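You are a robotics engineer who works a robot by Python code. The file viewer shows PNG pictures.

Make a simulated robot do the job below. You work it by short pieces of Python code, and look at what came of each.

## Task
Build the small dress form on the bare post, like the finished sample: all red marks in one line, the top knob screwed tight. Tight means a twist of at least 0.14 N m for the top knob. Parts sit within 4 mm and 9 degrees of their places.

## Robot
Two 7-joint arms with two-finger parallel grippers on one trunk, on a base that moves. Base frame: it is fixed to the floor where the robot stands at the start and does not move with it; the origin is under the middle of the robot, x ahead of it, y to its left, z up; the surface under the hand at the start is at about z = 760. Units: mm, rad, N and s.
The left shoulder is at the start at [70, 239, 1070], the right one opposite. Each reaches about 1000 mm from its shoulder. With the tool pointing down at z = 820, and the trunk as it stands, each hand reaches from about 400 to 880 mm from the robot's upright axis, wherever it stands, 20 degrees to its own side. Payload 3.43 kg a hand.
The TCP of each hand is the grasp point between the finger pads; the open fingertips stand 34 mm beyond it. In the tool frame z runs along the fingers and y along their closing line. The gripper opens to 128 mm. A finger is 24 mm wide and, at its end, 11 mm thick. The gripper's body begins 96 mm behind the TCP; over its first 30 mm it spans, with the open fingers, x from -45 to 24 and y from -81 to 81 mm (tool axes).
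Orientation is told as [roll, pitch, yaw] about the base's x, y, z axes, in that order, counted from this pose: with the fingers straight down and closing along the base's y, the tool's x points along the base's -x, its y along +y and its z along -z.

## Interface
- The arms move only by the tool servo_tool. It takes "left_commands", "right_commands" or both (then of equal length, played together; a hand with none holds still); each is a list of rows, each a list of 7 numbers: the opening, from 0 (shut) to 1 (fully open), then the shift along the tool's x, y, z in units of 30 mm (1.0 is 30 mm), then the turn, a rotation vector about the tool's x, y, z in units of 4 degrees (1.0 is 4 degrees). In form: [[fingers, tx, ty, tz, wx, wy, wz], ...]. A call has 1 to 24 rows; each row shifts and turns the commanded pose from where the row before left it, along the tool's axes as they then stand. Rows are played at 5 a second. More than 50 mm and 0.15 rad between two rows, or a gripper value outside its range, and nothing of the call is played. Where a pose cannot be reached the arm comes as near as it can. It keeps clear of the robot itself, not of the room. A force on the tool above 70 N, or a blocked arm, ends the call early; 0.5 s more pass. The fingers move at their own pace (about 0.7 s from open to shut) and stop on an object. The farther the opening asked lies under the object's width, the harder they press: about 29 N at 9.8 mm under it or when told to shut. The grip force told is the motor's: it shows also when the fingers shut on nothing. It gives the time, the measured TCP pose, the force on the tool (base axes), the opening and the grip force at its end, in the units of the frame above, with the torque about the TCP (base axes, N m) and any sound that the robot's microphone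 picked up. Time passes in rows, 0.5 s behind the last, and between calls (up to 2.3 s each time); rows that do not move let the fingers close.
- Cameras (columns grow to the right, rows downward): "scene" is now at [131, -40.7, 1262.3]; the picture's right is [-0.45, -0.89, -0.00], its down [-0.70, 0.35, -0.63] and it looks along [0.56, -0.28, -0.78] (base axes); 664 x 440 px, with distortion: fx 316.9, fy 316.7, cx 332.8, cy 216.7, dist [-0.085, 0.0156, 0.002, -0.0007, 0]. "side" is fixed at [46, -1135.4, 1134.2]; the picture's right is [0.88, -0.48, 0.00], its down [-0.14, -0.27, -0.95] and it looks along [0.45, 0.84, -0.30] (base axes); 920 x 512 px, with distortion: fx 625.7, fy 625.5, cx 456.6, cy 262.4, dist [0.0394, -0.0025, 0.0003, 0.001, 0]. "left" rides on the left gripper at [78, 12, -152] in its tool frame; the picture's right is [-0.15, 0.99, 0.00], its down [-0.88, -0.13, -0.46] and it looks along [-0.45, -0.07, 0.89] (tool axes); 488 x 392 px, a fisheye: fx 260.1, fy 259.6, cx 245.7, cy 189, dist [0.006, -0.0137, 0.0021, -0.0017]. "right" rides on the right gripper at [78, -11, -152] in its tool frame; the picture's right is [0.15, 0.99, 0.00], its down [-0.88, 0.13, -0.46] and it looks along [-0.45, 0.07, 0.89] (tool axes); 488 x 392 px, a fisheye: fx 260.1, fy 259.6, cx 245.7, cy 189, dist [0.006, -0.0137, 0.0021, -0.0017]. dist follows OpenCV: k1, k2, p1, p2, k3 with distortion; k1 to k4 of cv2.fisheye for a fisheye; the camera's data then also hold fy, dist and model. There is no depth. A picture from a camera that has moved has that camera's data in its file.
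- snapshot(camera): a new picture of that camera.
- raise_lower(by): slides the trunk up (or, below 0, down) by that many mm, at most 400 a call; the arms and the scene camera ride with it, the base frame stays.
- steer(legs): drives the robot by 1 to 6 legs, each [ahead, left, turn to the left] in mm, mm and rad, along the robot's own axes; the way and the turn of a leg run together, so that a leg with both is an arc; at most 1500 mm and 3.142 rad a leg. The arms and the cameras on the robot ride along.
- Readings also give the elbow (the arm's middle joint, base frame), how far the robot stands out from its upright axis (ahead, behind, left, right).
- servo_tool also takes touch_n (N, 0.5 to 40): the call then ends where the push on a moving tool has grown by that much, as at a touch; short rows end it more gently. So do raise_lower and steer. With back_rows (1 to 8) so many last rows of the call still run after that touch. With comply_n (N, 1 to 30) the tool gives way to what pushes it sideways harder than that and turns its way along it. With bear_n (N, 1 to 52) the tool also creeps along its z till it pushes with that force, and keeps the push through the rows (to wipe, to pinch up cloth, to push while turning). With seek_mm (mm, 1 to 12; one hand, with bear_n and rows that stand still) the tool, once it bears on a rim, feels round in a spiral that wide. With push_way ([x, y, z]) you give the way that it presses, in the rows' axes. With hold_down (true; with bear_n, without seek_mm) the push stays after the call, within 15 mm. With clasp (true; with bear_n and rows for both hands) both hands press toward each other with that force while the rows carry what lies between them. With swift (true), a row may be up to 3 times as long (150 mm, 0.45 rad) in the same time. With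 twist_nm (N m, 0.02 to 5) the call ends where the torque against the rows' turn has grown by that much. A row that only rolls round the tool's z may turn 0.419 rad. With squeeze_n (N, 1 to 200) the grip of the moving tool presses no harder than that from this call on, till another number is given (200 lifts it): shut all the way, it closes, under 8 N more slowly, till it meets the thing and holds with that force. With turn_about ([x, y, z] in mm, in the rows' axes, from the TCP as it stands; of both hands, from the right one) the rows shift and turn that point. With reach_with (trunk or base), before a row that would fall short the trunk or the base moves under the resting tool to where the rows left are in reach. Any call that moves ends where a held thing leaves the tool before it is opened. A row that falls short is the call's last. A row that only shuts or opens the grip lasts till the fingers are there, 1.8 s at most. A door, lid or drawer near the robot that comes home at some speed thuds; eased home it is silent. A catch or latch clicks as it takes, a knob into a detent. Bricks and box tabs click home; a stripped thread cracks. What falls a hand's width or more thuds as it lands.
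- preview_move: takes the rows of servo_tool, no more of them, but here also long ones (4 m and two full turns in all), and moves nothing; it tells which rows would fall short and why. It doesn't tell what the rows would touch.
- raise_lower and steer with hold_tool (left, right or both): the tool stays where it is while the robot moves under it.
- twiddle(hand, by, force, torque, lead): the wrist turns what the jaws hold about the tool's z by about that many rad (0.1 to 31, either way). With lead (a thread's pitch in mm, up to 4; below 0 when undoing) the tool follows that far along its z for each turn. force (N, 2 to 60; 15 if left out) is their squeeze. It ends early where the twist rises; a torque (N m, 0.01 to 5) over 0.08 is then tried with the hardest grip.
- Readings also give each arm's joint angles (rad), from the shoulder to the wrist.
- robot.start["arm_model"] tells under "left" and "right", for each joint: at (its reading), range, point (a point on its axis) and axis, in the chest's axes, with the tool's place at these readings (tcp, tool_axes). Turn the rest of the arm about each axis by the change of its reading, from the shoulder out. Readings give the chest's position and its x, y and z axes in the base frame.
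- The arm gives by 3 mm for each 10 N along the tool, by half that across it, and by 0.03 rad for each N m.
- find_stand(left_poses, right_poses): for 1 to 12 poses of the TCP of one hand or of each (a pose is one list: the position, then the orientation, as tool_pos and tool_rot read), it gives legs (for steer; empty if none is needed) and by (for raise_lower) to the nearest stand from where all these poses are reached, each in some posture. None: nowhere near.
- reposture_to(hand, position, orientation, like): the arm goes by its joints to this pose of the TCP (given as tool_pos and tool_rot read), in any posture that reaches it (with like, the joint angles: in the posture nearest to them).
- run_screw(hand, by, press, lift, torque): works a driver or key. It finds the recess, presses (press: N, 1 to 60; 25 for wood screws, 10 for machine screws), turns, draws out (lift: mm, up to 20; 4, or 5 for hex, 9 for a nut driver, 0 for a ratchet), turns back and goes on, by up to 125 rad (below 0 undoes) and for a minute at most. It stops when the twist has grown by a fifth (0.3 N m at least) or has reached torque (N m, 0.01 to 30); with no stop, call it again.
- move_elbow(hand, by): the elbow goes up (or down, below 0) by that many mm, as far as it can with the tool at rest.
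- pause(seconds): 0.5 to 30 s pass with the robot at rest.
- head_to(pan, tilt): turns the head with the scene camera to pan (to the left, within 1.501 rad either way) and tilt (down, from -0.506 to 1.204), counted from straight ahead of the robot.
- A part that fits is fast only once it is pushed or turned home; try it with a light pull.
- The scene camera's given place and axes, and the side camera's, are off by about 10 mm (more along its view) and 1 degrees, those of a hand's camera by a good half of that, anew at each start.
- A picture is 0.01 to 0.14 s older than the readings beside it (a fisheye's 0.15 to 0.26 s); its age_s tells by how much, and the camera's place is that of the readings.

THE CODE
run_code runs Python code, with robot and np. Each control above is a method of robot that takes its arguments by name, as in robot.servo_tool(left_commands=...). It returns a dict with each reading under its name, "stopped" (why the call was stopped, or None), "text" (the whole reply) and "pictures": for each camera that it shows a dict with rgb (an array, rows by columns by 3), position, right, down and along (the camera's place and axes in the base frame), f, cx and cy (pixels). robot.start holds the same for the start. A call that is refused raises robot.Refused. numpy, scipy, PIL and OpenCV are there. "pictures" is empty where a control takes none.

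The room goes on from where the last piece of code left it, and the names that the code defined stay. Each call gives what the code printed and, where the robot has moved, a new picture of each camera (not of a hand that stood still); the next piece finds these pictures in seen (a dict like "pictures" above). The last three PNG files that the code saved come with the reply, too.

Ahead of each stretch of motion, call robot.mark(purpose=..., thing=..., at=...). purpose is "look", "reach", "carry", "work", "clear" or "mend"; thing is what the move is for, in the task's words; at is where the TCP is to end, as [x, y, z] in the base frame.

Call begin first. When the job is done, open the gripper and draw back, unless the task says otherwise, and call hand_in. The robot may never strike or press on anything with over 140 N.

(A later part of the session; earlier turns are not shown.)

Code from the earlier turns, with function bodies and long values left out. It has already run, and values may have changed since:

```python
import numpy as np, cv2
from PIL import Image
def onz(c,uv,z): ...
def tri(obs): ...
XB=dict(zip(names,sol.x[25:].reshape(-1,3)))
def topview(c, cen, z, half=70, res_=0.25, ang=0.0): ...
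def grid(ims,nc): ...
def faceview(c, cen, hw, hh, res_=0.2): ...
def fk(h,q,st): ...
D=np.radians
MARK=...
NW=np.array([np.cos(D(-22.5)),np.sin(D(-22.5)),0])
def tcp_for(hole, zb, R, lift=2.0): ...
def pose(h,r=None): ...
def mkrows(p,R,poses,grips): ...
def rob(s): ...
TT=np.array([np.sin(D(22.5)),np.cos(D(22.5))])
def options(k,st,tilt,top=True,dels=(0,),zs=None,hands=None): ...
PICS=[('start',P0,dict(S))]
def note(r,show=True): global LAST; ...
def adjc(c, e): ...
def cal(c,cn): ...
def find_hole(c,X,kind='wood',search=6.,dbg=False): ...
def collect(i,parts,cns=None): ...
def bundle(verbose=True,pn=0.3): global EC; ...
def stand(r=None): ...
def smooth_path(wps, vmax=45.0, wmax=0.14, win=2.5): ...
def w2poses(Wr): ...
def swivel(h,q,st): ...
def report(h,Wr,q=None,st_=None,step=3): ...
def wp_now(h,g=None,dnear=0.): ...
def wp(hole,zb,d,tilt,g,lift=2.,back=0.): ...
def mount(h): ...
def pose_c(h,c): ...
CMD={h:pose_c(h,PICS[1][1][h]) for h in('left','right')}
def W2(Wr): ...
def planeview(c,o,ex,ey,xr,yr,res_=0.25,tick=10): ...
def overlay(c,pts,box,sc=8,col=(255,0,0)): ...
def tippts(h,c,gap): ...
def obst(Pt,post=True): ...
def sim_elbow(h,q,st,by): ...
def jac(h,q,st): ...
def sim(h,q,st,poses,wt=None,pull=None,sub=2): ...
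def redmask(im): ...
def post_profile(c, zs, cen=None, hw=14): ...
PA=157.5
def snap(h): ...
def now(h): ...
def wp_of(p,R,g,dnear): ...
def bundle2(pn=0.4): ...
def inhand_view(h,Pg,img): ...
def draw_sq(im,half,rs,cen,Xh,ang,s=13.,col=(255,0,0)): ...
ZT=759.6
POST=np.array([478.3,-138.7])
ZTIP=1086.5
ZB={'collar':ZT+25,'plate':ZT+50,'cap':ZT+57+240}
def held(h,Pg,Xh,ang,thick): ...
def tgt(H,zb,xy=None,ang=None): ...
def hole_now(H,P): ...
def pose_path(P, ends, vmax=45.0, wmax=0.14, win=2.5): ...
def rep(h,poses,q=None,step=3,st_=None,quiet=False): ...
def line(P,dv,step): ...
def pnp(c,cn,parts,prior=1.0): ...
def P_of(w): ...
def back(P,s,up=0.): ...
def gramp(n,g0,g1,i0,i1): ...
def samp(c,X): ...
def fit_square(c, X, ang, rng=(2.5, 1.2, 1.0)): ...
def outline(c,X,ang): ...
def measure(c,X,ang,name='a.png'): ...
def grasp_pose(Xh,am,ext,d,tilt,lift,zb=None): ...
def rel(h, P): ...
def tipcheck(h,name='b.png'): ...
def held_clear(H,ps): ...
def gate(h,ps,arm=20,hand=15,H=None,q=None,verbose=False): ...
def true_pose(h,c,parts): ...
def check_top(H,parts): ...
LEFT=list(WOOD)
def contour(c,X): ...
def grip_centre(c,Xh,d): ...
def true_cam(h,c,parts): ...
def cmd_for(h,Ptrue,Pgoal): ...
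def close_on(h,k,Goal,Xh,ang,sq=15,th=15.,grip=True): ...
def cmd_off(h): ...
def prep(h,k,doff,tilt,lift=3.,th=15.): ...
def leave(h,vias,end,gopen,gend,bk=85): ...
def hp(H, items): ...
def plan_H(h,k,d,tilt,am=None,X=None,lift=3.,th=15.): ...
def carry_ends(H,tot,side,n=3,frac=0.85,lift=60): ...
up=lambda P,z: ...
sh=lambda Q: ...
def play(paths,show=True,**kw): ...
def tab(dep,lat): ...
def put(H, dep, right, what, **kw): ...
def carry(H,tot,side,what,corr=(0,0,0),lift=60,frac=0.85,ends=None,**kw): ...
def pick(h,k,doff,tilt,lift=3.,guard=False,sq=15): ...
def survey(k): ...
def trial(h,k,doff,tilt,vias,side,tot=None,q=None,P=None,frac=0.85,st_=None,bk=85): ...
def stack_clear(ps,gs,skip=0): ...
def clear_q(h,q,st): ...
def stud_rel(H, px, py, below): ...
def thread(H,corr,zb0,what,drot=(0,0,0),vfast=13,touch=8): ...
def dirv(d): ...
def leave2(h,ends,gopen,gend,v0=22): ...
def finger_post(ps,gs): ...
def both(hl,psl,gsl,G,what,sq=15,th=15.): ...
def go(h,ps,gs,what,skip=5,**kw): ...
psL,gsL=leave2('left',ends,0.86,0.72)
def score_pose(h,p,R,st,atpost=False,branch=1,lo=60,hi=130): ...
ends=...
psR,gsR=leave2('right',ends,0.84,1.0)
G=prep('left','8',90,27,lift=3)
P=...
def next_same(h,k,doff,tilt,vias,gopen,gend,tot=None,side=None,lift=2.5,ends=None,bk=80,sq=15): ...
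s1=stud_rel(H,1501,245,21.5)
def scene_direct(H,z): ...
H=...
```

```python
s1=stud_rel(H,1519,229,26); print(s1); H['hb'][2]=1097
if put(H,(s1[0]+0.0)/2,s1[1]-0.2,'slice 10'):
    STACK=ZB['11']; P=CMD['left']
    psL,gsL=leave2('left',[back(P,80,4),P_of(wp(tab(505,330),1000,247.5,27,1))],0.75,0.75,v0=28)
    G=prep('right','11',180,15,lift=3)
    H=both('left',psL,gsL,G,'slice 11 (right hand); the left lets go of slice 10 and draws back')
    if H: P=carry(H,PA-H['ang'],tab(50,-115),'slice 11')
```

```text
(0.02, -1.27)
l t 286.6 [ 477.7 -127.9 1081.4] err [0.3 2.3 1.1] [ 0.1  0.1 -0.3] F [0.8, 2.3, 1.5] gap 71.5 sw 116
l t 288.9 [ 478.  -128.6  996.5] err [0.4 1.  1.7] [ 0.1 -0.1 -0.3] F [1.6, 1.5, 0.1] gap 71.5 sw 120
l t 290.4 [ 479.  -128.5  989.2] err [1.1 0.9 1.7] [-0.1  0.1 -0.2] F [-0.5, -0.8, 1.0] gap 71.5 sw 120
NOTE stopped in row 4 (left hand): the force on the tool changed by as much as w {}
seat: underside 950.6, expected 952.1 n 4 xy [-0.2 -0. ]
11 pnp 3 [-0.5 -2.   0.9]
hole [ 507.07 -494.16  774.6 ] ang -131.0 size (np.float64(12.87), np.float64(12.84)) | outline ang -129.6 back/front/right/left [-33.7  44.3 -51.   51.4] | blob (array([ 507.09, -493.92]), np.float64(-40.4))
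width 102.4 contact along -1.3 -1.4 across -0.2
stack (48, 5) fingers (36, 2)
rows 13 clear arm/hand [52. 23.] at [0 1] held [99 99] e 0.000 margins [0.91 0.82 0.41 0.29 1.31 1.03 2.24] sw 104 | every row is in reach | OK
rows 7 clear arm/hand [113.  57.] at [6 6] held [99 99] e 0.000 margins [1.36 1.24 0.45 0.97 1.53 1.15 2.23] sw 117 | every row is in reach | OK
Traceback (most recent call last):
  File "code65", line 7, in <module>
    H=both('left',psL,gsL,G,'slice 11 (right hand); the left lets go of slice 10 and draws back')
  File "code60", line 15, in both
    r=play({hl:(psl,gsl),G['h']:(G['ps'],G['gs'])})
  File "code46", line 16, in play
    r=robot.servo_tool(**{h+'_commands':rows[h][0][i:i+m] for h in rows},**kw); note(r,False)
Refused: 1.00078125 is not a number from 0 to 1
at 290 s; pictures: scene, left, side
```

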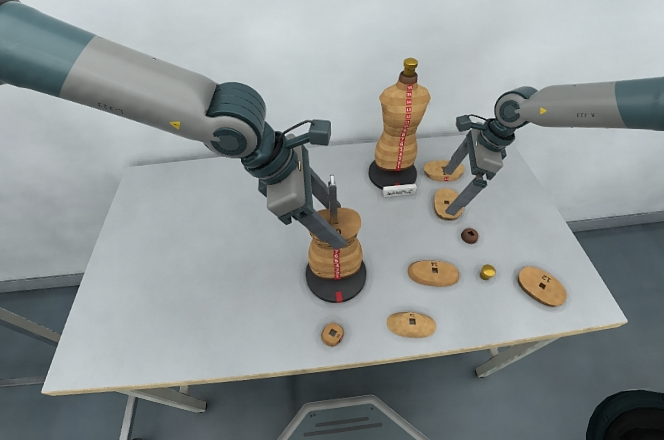

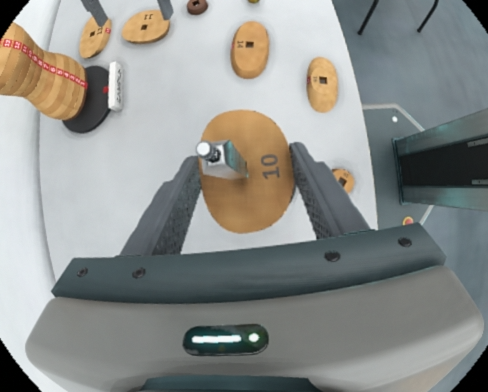

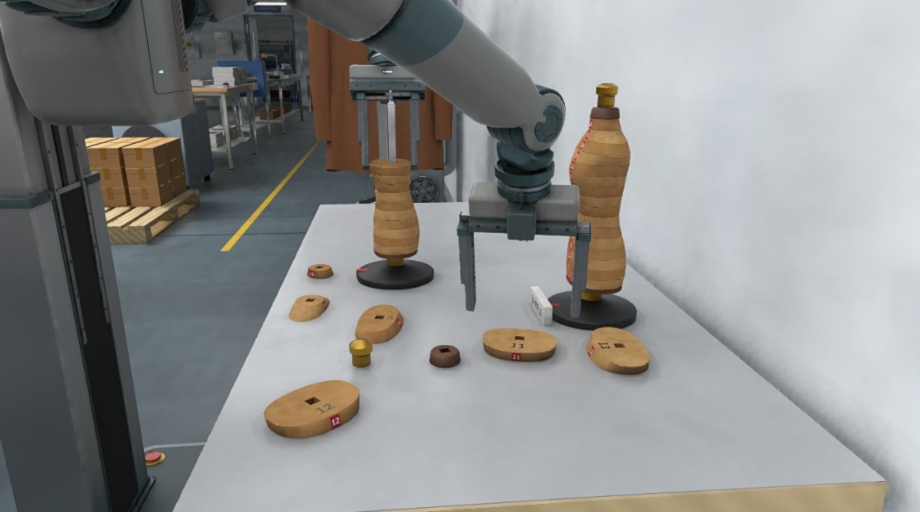

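```python
_mk=mkrows
def mkrows(p,R,poses,grips): return _mk(p,R,poses,np.clip(grips,0,1))
H=both('left',psL,gsL,G,'slice 11 (right hand); the left lets go of slice 10 and draws back')
if H: P=carry(H,PA-H['ang'],tab(50,-115),'slice 11')
```

```text
stack (48, 5) fingers (36, 2)
rows 13 clear arm/hand [52. 23.] at [0 1] held [99 99] e 0.000 margins [0.91 0.82 0.41 0.29 1.31 1.03 2.24] sw 104 | every row is in reach | OK
rows 7 clear arm/hand [113.  57.] at [6 6] held [99 99] e 0.000 margins [1.36 1.24 0.45 0.97 1.53 1.15 2.23] sw 117 | every row is in reach | OK
l t 294.0 [ 595.9  120.4 1036.8] err [ 0.1  1.6 -1. ] [-0.1  0.1  0.1] F [0.0, 0.4, 0.8] gap 96.4 sw 104
r t 294.0 [ 508.2 -496.2  800.2] err [ 1.5 -2.7  2.6] [ 0.  -0.7  0.1] F [-0.1, 0.1, 0.6] gap 122.0 sw 116
r t 295.3 [ 507.3 -495.4  800.7] err [ 0.7 -2.   3. ] [ 0.  -0.4  0.2] F [0.6, -0.6, -0.2] gap 100.5 sw 116
pnp 2 [1.12 0.   0.69]
hole [ 507.07 -494.97  774.6 ] ang -129.2 size (np.float64(12.62), np.float64(12.49)) | outline ang -130.1 back/front/right/left [-33.2  43.9 -51.1  51.1] | blob (array([ 507.01, -494.83]), np.float64(-39.7))
rows 42 clear arm/hand [80. 19.] at [11 11] held [ 8. 62.] e 0.861 margins [ 1.12  0.29  0.46 -0.38  1.16  0.17  0.05] sw 100 | right hand would fall short: row 13, 14, 15, 16, 17, 18, 19, 20, 21 (row 13: joint 6, 7 at its end (1 is at the shoulder); short by 10.0 mm and 0.122 rad; another posture of the arm reaches the last pose; with reach_with the robot looks for a place from which the rows are in reach) | NOT OK
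0 [ 507. -493.  804.] [ 1.54  0.85 -2.11  1.5  -1.34  0.81 -0.76] e0.000 sw116 [114.  58.]
3 [ 506. -489.  861.] [ 1.63  0.89 -2.09  1.56 -1.31  0.91 -0.83] e0.000 sw113 [111.  59.]
6 [ 504. -467.  891.] [ 1.65  0.86 -2.03  1.56 -1.24  1.06 -1.21] e0.000 sw110 [95. 32.]
9 [ 502. -445.  919.] [ 1.68  0.81 -2.    1.55 -1.21  1.21 -1.56] e0.000 sw108 [82. 28.]
12 [ 500. -423.  947.] [ 1.71  0.76 -1.97  1.56 -1.2   1.35 -1.89] e0.000 sw107 [81. 25.]
15 [ 497. -401.  976.] [ 1.74  0.7  -1.94  1.6  -1.22  1.46 -2.19] e0.000 sw106 [87. 54.]
18 [ 495. -378. 1004.] [ 1.78  0.65 -1.92  1.65 -1.25  1.55 -2.48] e0.000 sw106 [103.  81.]
21 [ 492. -356. 1032.] [ 1.82  0.6  -1.89  1.73 -1.29  1.62 -2.76] e0.000 sw105 [136.  88.]
24 [ 490. -333. 1060.] [ 1.69  0.59 -1.6   1.85 -1.44  1.84 -2.95] e0.043 sw92 [165.  88.]
27 [ 487. -311. 1088.] [ 1.75  0.53 -1.59  2.08 -1.47  1.84 -2.95] e0.252 sw94 [132.  83.]
30 [ 484. -288. 1117.] [ 1.76  0.44 -1.59  2.29 -1.52  1.84 -2.95] e0.460 sw96 [123.  78.]
33 [ 481. -264. 1143.] [ 1.76  0.31 -1.59  2.5  -1.56  1.84 -2.95] e0.663 sw97 [148.  35.]
36 [ 479. -205. 1147.] [ 1.76  0.13 -1.59  2.73 -1.7   1.84 -2.95] e0.774 sw99 [201.  56.]
39 [ 478. -148. 1139.] [ 1.76 -0.07 -1.59  2.86 -1.71  1.84 -2.95] e0.852 sw100 [211. 136.]
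41 [ 478. -138. 1133.] [ 1.76 -0.11 -1.59  2.89 -1.71  1.84 -2.95] e0.861 sw100 [207. 150.]
rows 42 min clear arm/hand [80. 19.] max e 0.861 limit margin [ 1.12  0.29  0.46 -0.38  1.16  0.17  0.05] end sw 100
at 295 s; pictures: scene, right, left, side, b.png
```

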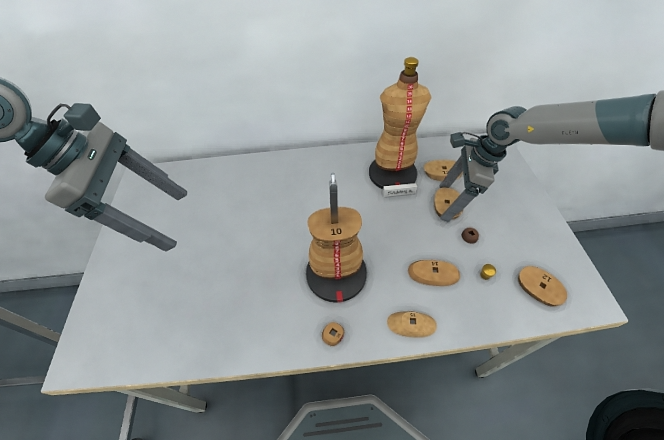

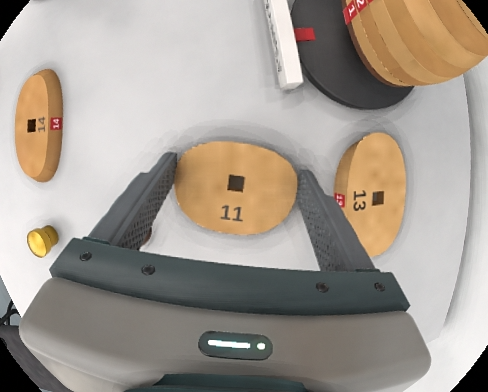

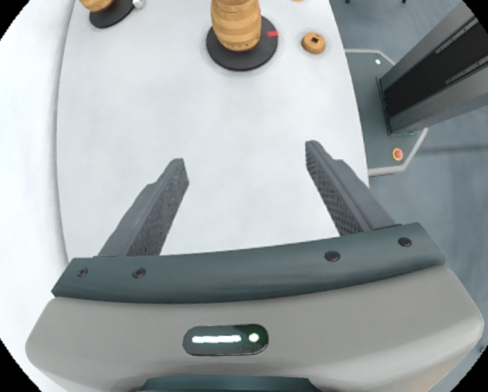

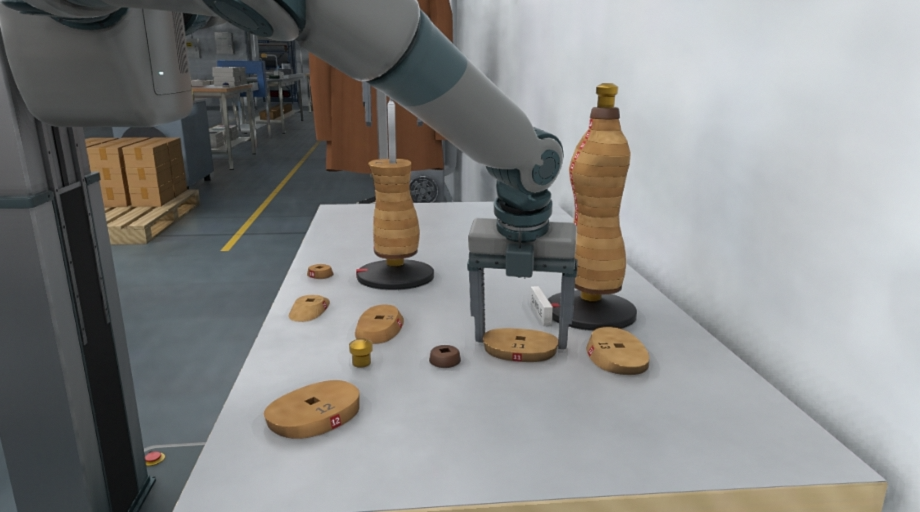

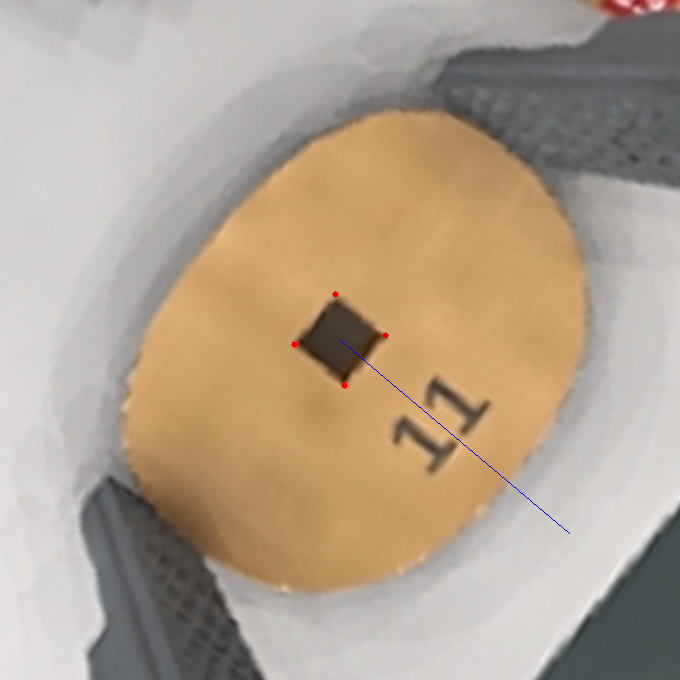

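```python
P=carry(H,PA-H['ang']-360,tab(50,-115),'slice 11')
```

```text
rows 17 clear arm/hand [112.  29.] at [ 3 12] held [ 8. 63.] e 0.000 margins [0.7  0.7  0.42 0.34 1.32 0.83 1.26] sw 125 | every row is in reach | OK
rows 5 clear arm/hand [48. 19.] at [4 4] held [99 99] e 0.000 margins [0.74 0.61 0.45 0.28 1.17 0.89 1.02] sw 126 | every row | OK
r t 299.5 [ 478.  -138.4 1132.9] err [ 0.4 -0.4 -0.6] [-0.1 -0.5  0.2] F [-0.4, 0.6, -0.5] gap 100.5 sw 125
n 4 hole bottom [ 477.24 -139.76 1094.17] off [-1.06 -1.06] ang 157.7 tilt [-0.51  0.12] raw off [ 0.82 -0.45]
pnp depth -0.58 right 1.39 | scene right (hole, post)
at 300 s; pictures: scene, right, side, a.png
```

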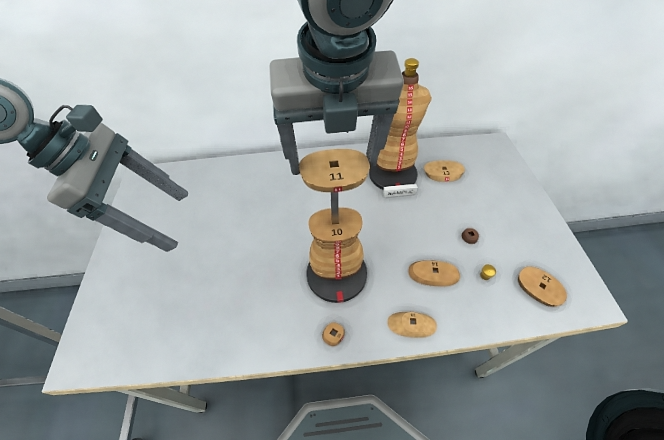

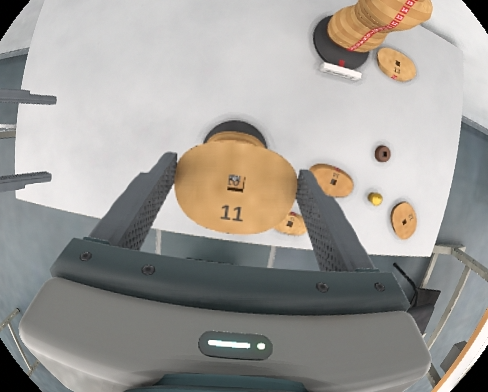

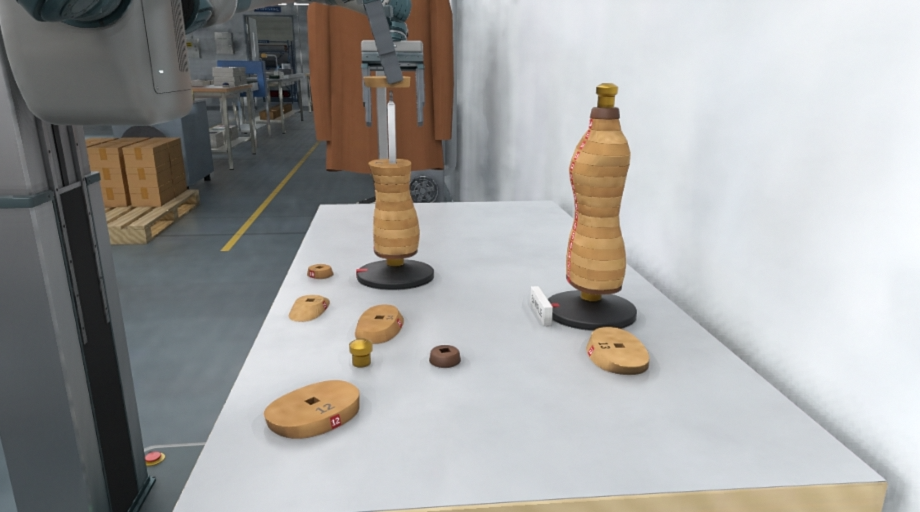

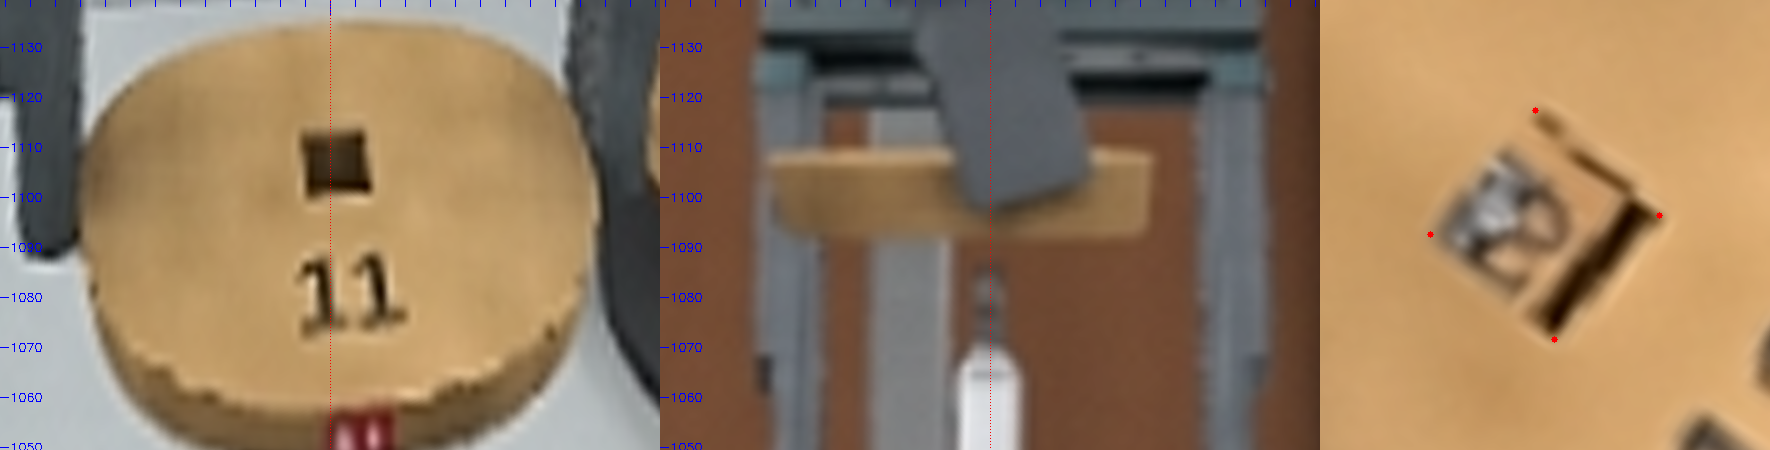

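```python
print(stud_rel(H,1495,210,22.5)); H['hb'][2]=1093.5
if put(H,-0.3,1.0,'slice 11',drot=(0.1,0.35,0)):
    STACK=ZB['12']; P=CMD['right']
    H=next_same('right','12',180,15,[back(P,30),P_of(wp(POST-40*dirv(25),1010,25,15,1)),P_of(wp(tab(465,-115),990,62,15,1))],0.95,1.0,tot=-360,side=tab(10,-125),bk=0,lift=3)
```

```text
(0.09, 1.13)
r t 302.3 [ 477.2 -138.9 1084.4] err [-1.2 -1.7 -0.1] [ 0.  -0.4  0.3] F [0.1, -0.2, -0.6] gap 100.5 sw 125
r t 304.3 [ 477.4 -138.1 1016.5] err [-1.  -0.9  2.4] [ 0.2 -0.4  0.2] F [0.9, 3.1, 0.3] gap 100.5 sw 126
r t 305.8 [ 476.8 -137.  1007.7] err [-1.8 -0.3  2.5] [-0.  -0.2  0.2] F [0.0, 0.4, -0.1] gap 100.5 sw 127
NOTE stopped in row 4 (right hand): the force on the tool changed by as much as  {}
seat: underside 968.0, expected 967.1 n 5 xy [-0.9 -0.2]
stack (22, 5) fingers (47, 6)
rows 24 clear arm/hand [49. 20.] at [0 0] held [99 99] e 0.000 margins [0.84 0.61 0.05 0.14 1.17 0.92 1.03] sw 115 | every row is in reach | OK
r t 312.1 [ 214.2 -522.4  847.4] err [3.  0.3 1.8] [-0.2 -0.5 -0. ] F [0.0, 0.8, 0.7] gap 125.7 sw 110
12 pnp 3 [-0.1 -0.7 -0.6]
hole [ 211.33 -522.53  774.6 ] ang -75.5 size (np.float64(12.91), np.float64(12.94)) | outline ang -72.5 back/front/right/left [-35.2  40.6 -54.   54.1] | blob (array([ 211.12, -522.51]), np.float64(15.5))
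width 107.9 contact along -0.6 -1.2 across -0.1
rows 7 clear arm/hand [361. 321.] at [5 4] held [99 99] e 0.000 margins [1.3  1.11 0.34 0.53 1.36 0.87 1.17] sw 117 | every row is in reach | OK
r t 314.6 [ 213.8 -523.   801.5] err [ 2.  -0.2  2.4] [-0.2 -0.3  0.1] F [-0.3, 0.4, 0.3] gap 125.7 sw 115
r t 316.1 [ 214.6 -523.   801.5] err [ 2.8 -0.2  2.3] [-0.1 -0.3  0.1] F [-0.2, -1.1, 0.4] gap 106.7 sw 115
pnp 2 [0.95 0.3  1.61]
hole [ 211.85 -523.08  774.6 ] ang -73.6 size (np.float64(12.84), np.float64(12.54)) | outline ang -72.8 back/front/right/left [-35.   40.3 -53.6  53.9] | blob (array([ 211.77, -523.03]), np.float64(16.7))
rows 23 clear arm/hand [171.  27.] at [22 18] held [  8. 187.] e 0.000 margins [0.88 0.74 0.45 0.13 1.35 0.65 1.17] sw 112 | every row is in reach | OK
rows 4 clear arm/hand [62. 34.] at [3 3] held [99 99] e 0.000 margins [0.93 0.69 0.66 0.29 1.15 0.68 1.07] sw 113 | every row | OK
r t 321.8 [ 476.7 -136.4 1133.8] err [-1.3  1.9  0.4] [-0.2 -0.3  0.3] F [0.0, 0.6, -0.5] gap 106.7 sw 111
n 3 hole bottom [ 479.42 -136.28 1095.08] off [1.12 2.42] ang 157.8 tilt [-0.38  0.21] raw off [-1.33  1.03]
pnp depth 0.11 right -2.67 | scene right (hole, post)
at 322 s; pictures: scene, right, side, b.png, a.png
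```

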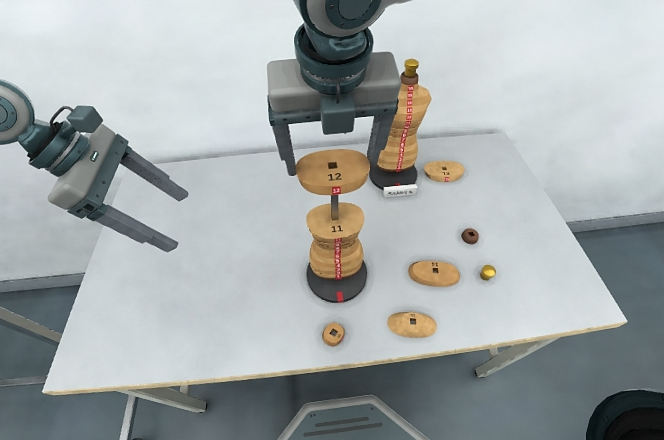

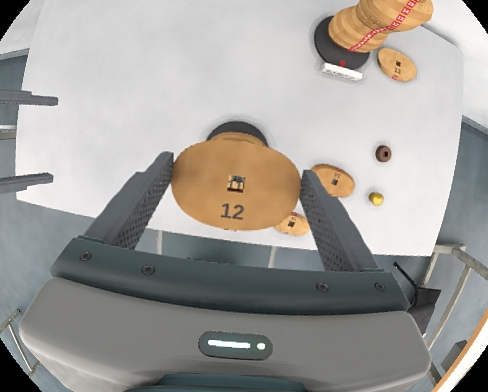

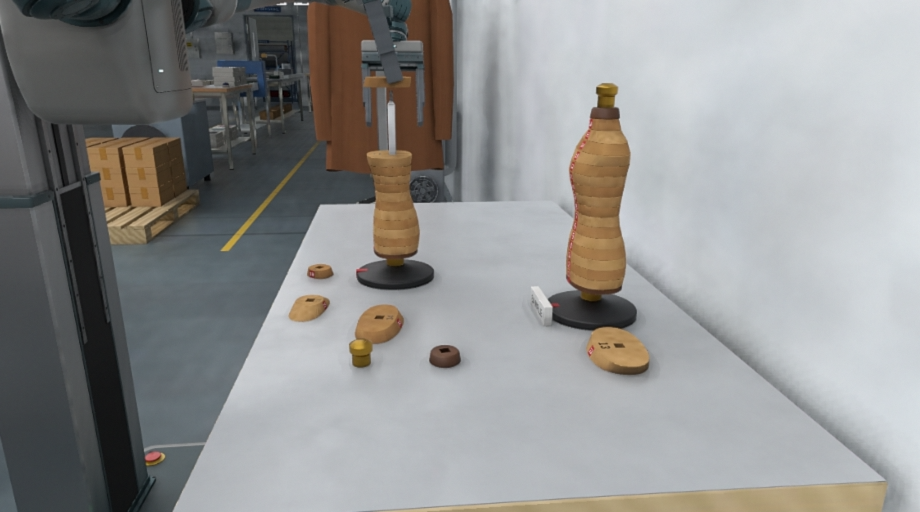

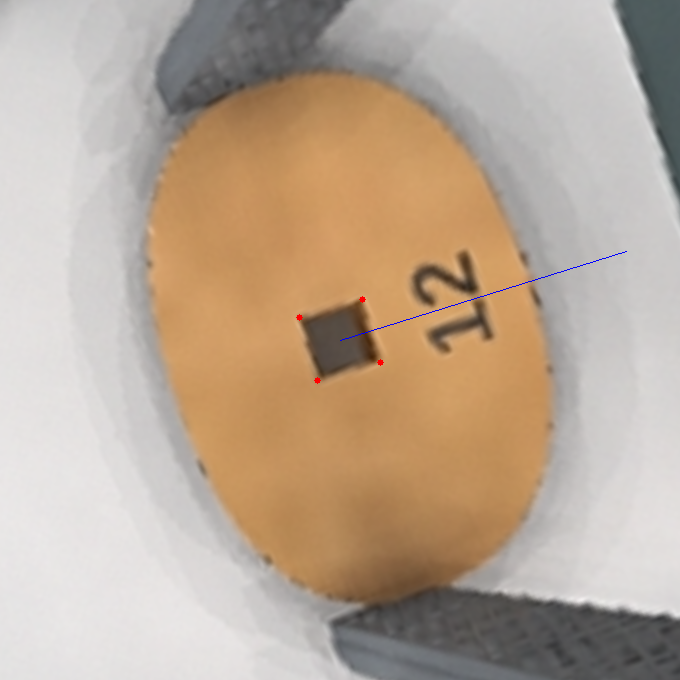

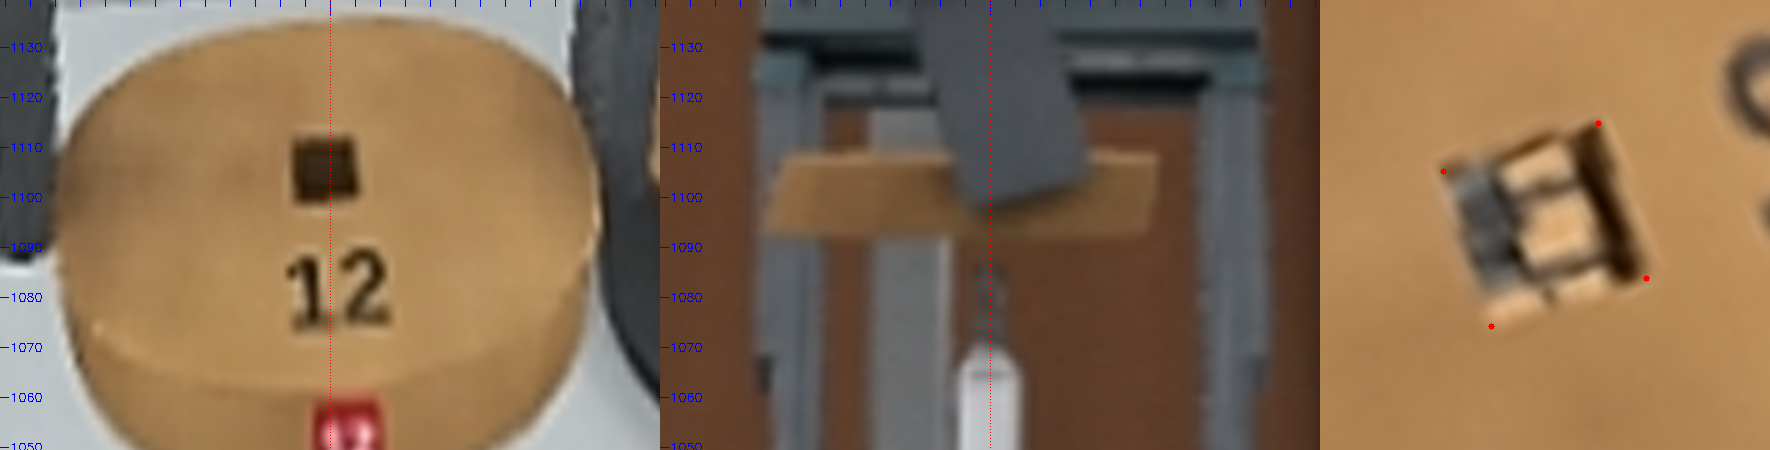

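```python
print(stud_rel(H,1480,212,22.5)); H['hb'][2]=1093.5; MARK['13']=148
if put(H,-0.8,-1.5,'slice 12',drot=(0.2,0.3,0)):
    STACK=ZB['13']; P=CMD['right']
    e13=lambda H,tot: hp(H,[(H['Xh'][:2],ZT+50,H['ang']),(tab(670,-290),880,H['ang']+tot*0.3),(tab(560,-190),1020,H['ang']+tot*0.6),(tab(510,-70),ZTIP+24,H['ang']+tot*0.9),(tab(498,35),ZTIP+20,PA),(POST,ZTIP+8,PA)])
    H=next_same('right','13',-90,17,[back(P,30),P_of(wp(POST-40*dirv(25),1022,25,15,1)),P_of(wp(tab(500,-115),1000,55,15,1)),P_of(wp(tab(670,-300),880,58,17,1))],1.0,0.8,bk=0,lift=2.2,ends=e13)
```

```text
(-0.77, -3.49)
r t 324.6 [ 478.1 -138.9 1086.3] err [-0.3  1.2  1.8] [-0.3 -0.8  0.2] F [0.7, -0.5, -0.2] gap 106.7 sw 111
r t 326.4 [ 477.8 -139.1 1031.6] err [-0.5  1.   2.6] [-0.2 -0.7  0.2] F [0.4, 3.4, 1.3] gap 106.7 sw 112
r t 327.9 [ 478.4 -139.2 1024. ] err [0.  0.4 2.6] [-0.5 -0.4  0.2] F [0.0, 0.7, 1.0] gap 106.7 sw 112
NOTE stopped in row 4 (right hand): the force on the tool changed by as much as  {}
seat: underside 983.1, expected 982.1 n 4 xy [0.4 0.3]
stack (21, 5) fingers (49, 9)
rows 25 clear arm/hand [63. 35.] at [0 0] held [99 99] e 0.000 margins [1.03 0.71 0.63 0.17 1.15 0.71 1.08] sw 106 | every row is in reach | OK
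r t 331.6 [ 426.  -251.8 1048.1] err [ 0.3 -0.7  3. ] [-0.1 -0.3 -0.1] F [0.2, -0.9, -0.1] gap 127.5 sw 102
r t 334.6 [ 611.2 -580.   850.5] err [ 1.  -3.3  4.9] [-0.2 -0.4 -0.1] F [0.7, 0.6, -0.1] gap 102.6 sw 105
13 pnp 0 [ 1.  -4.2  4.1]
hole [ 612.14 -577.17  774.6 ] ang 154.3 size (np.float64(12.98), np.float64(12.97)) | outline ang 153.2 back/front/right/left [-33.4  38.5 -60.5  60. ] | blob (array([ 612.09, -576.94]), np.float64(-24.5))
width 71.8 contact along 1.8 0.1 across 2.6
rows 7 clear arm/hand [95. 39.] at [4 4] held [99 99] e 0.000 margins [1.58 0.93 0.78 0.55 1.73 0.82 1.44] sw 105 | every row is in reach | OK
r t 337.4 [ 611.  -575.5  798.2] err [ 2.5 -3.3  4.5] [-0.1 -0.5 -0.1] F [0.6, -0.9, 0.2] gap 91.6 sw 104
r t 338.7 [ 610.8 -575.7  799.4] err [ 2.2 -3.4  5.7] [ 0.1 -0.1 -0. ] F [0.1, -0.1, 3.1] gap 71.9 sw 104
pnp 0 [1.4  0.83 1.68]
hole [ 611.41 -577.18  774.6 ] ang 153.4 size (np.float64(12.96), np.float64(13.11)) | outline ang 153.3 back/front/right/left [-34.1  38.3 -60.7  60.4] | blob (array([ 611.26, -577.11]), np.float64(-26.6))
rows 20 clear arm/hand [95. 39.] at [0 0] held [ 8. 26.] e 0.000 margins [0.99 0.93 0.71 0.38 1.55 0.74 1.45] sw 103 | every row is in reach | OK
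rows 4 clear arm/hand [76. 48.] at [3 3] held [99 99] e 0.000 margins [1.04 0.91 0.73 0.36 1.4  0.89 2.97] sw 105 | every row | OK
r t 340.0 [ 603.4 -572.5  834.4] err [ 0.6 -3.2  5.1] [-0.4 -0.2 -0. ] F [0.2, -1.8, -1.1] gap 49.2 sw 103
NOTE stopped in row 5 (right hand): the held thing left the tool; the commanded  {}
at 340 s; pictures: scene, right, side, b.png
```

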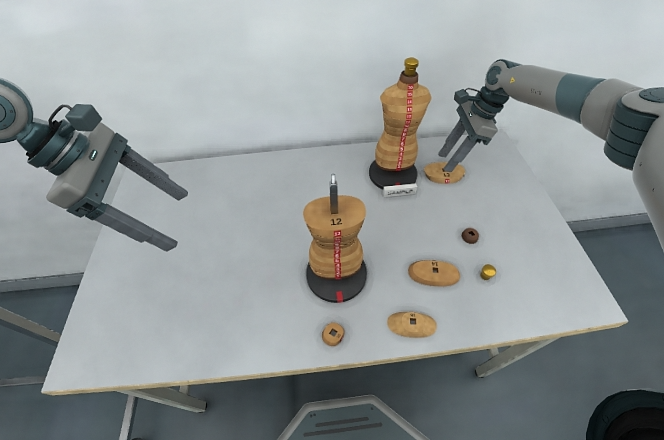

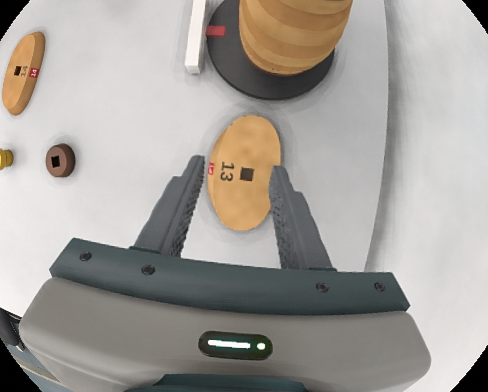

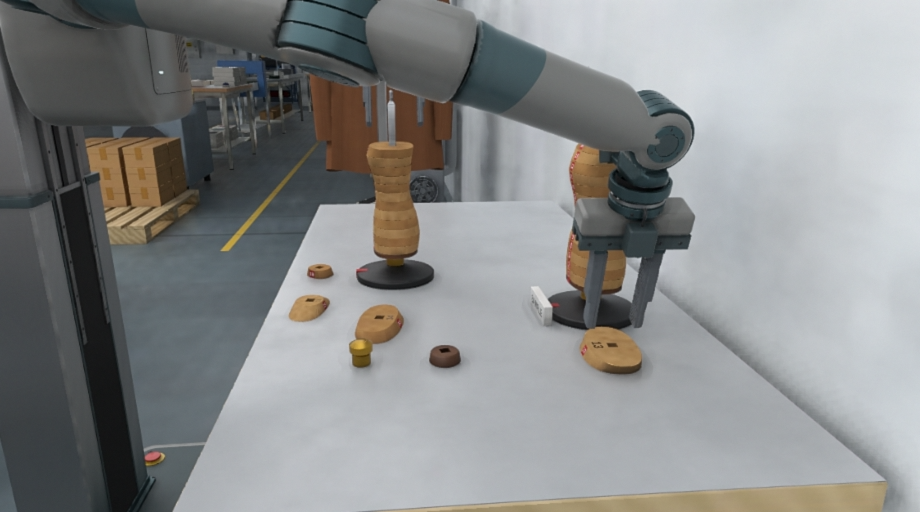

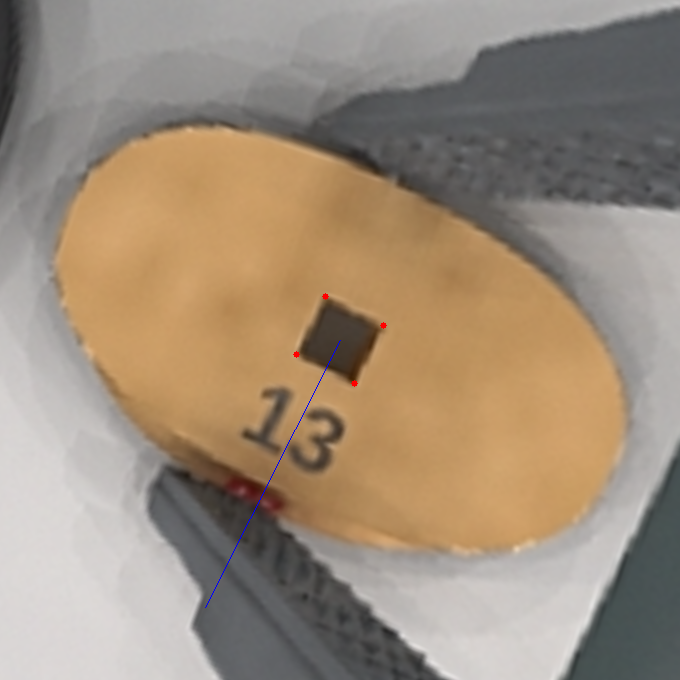

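```python
LEFT.append('13'); c=snap('right'); cc=cal(c,'right')
X13=onz(cc,[(247,174)],ZT+15)[0]; Xh,a1,a2,ext=measure(cc,X13,150,None); print(Xh@NW,Xh[:2]@TT)
cs=cal(snap('side'),'side')
ims=[faceview(cs,(*XB[k][:2],768),70,32,0.16) for k in('14','15','16')]+[faceview(cs,(*Xh[:2],768),70,32,0.16)]
Image.fromarray(grid(ims,2)).save('a.png')
ims=[]
for k,i,cn in(('14',0,'right'),('15',0,'right'),('15',0,'scene'),('16',0,'scene')):
    c_=cal(PICS[i][1][cn],cn)
    for z in(ZT+15,ZT):
        im=topview(c_,XB[k],z,66,0.3,D(MARK[k])).copy(); cv2.drawMarker(im,(220,220),(255,0,0),cv2.MARKER_CROSS,12,1)
        for t in range(-60,61,10):
            p=int((t+66)/0.3); cv2.line(im,(p,0),(p,6 if t else 14),(0,0,255),1); cv2.line(im,(0,p),(6 if t else 14,p),(0,0,255),1)
        cv2.putText(im,'%s z+%d'%(k,z-ZT),(10,430),0,0.6,(255,0,0),1); ims.append(im)
Image.fromarray(grid(ims[0::2]+ims[1::2],4)).save('b.png')
```

```text
hole [ 615.95 -574.    774.6 ] ang 147.9 size (np.float64(10.95), np.float64(12.46)) | outline ang 152.1 back/front/right/left [-23.4  51.7 -58.8  64.8] | blob None
788.7250953109424 -294.58845227488257
at 342 s; pictures: a.png, b.png
```

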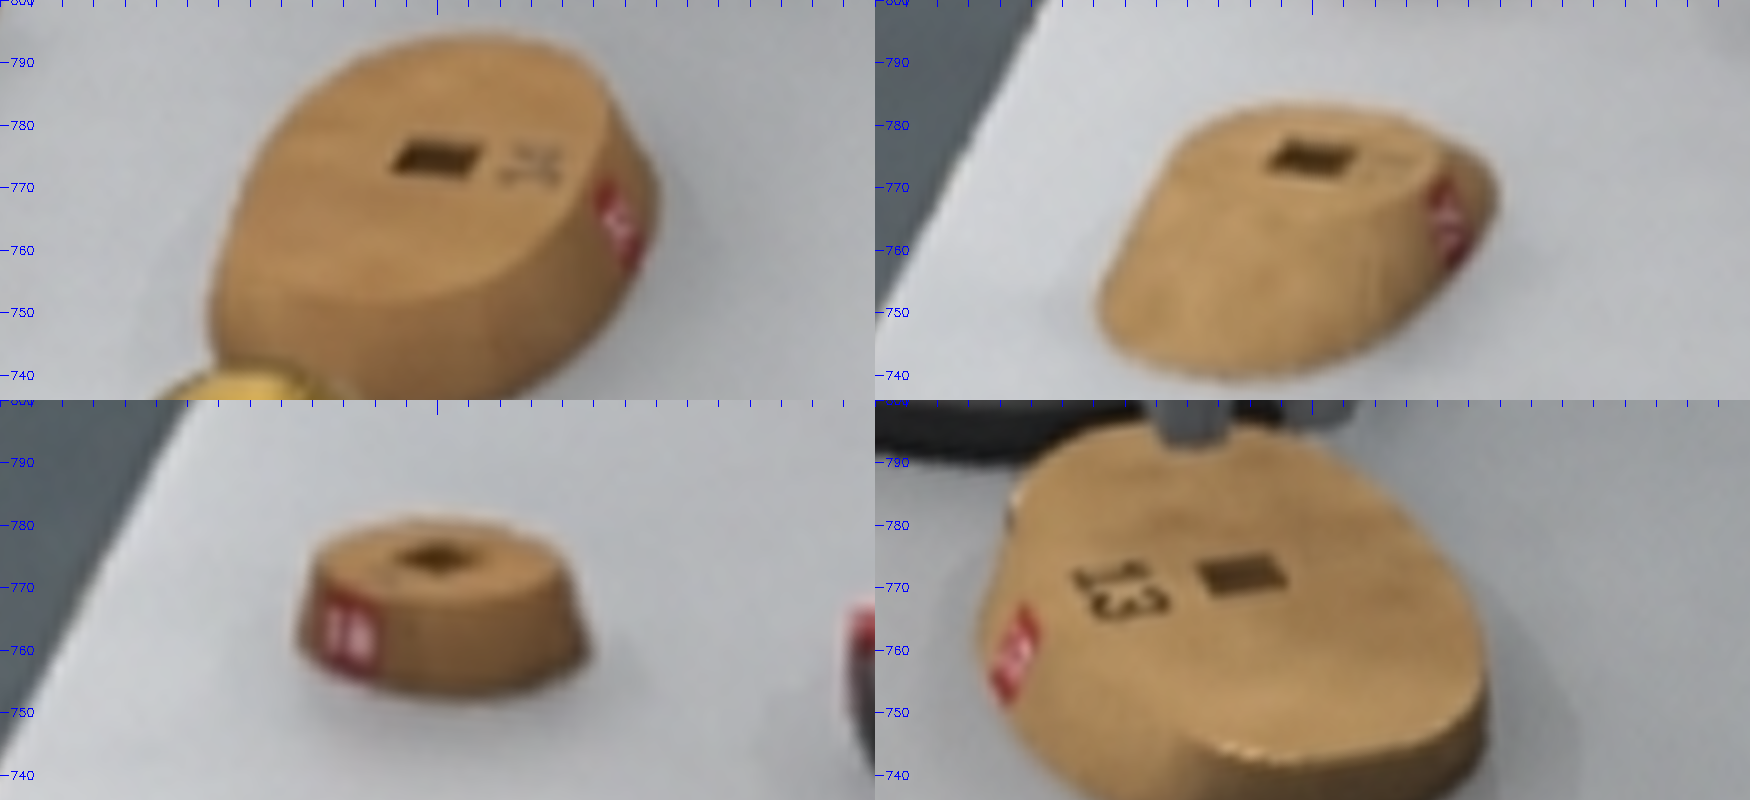

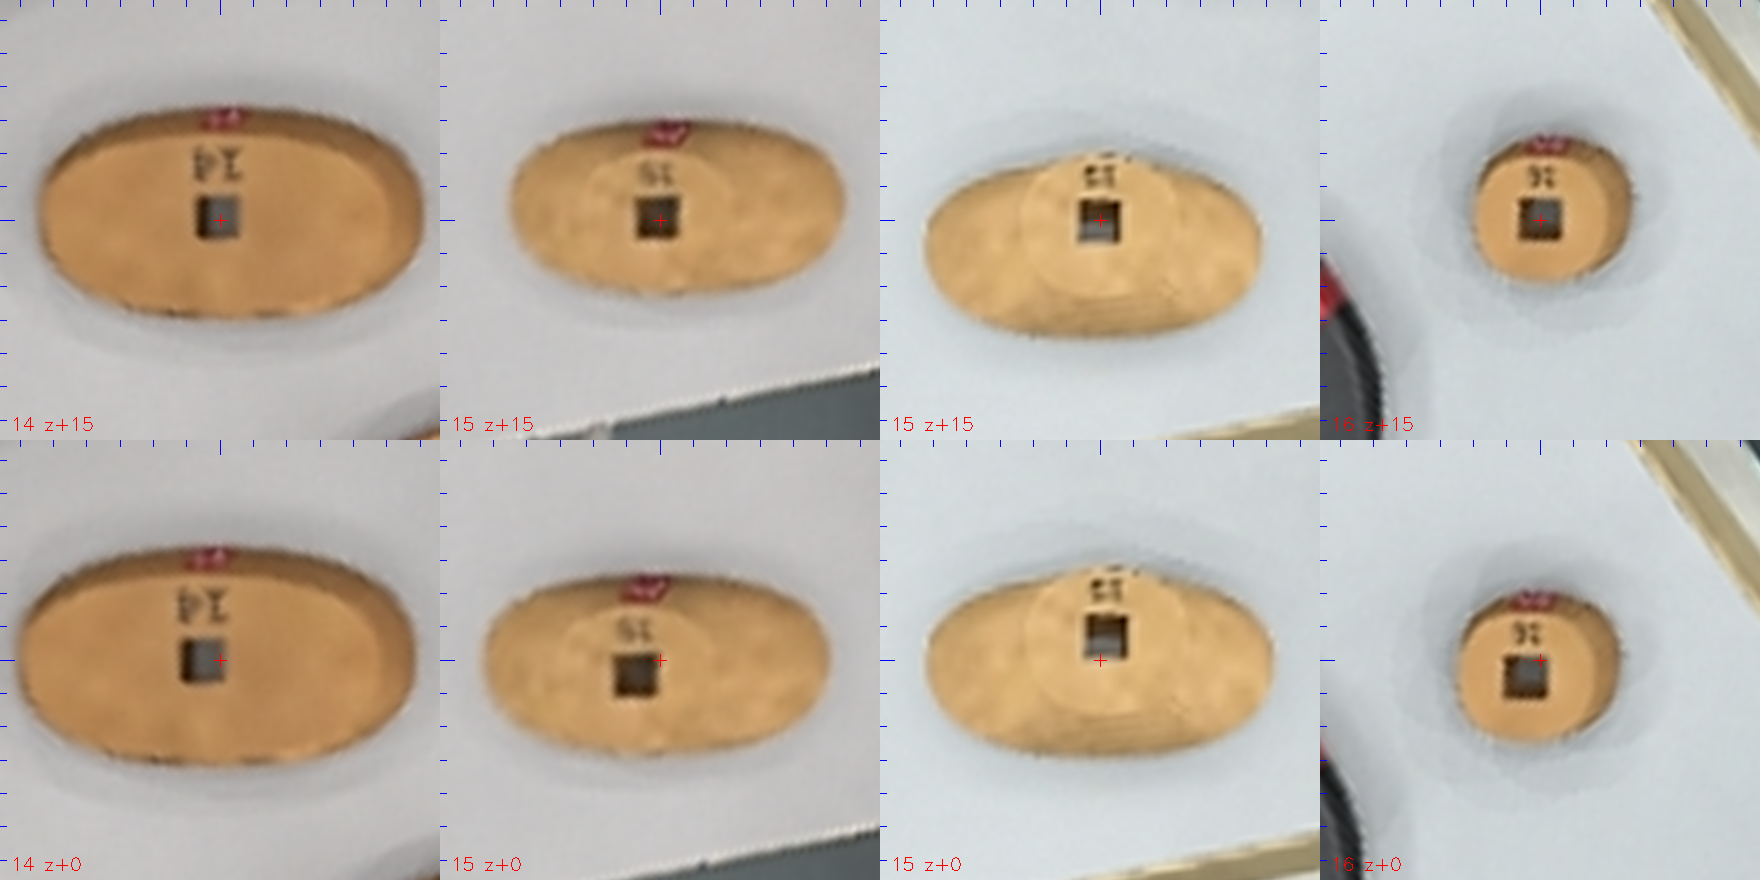

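```python
robot.mark(purpose='mend',thing='slice 13: new grip',at=[605,-574,803])
r=play({'right':([CMD['right']],[0.75])})
c=snap('right'); cc=cal(c,'right')
Xs=tri([(cal(snap('side'),'side'),(611,345)),(cc,(247,174))]); print(Xs)
Xh,a1,a2,ext=measure(cc,onz(cc,[(247,174)],ZT+15)[0],152); print(Xh@NW,Xh[:2]@TT)
Image.fromarray(cv2.resize(np.ascontiguousarray(c['rgb'][130:230,150:340]),None,fx=9,fy=9,interpolation=cv2.INTER_CUBIC)).save('b.png')
```

```text
r t 343.1 [ 604.2 -571.5  832.9] err [ 1.4 -2.2  3.6] [-0.7 -0.6 -0.1] F [-0.6, -0.5, -0.5] gap 95.7 sw 103
[ 611.605 -568.721  771.654]
hole [ 615.48 -570.96  774.6 ] ang 151.4 size (np.float64(11.34), np.float64(13.5)) | outline ang 152.9 back/front/right/left [-22.2  50.2 -55.1  65.4] | blob None
787.1231159546221 -291.9622728290036
at 343 s; pictures: scene, right, side, a.png, b.png
```

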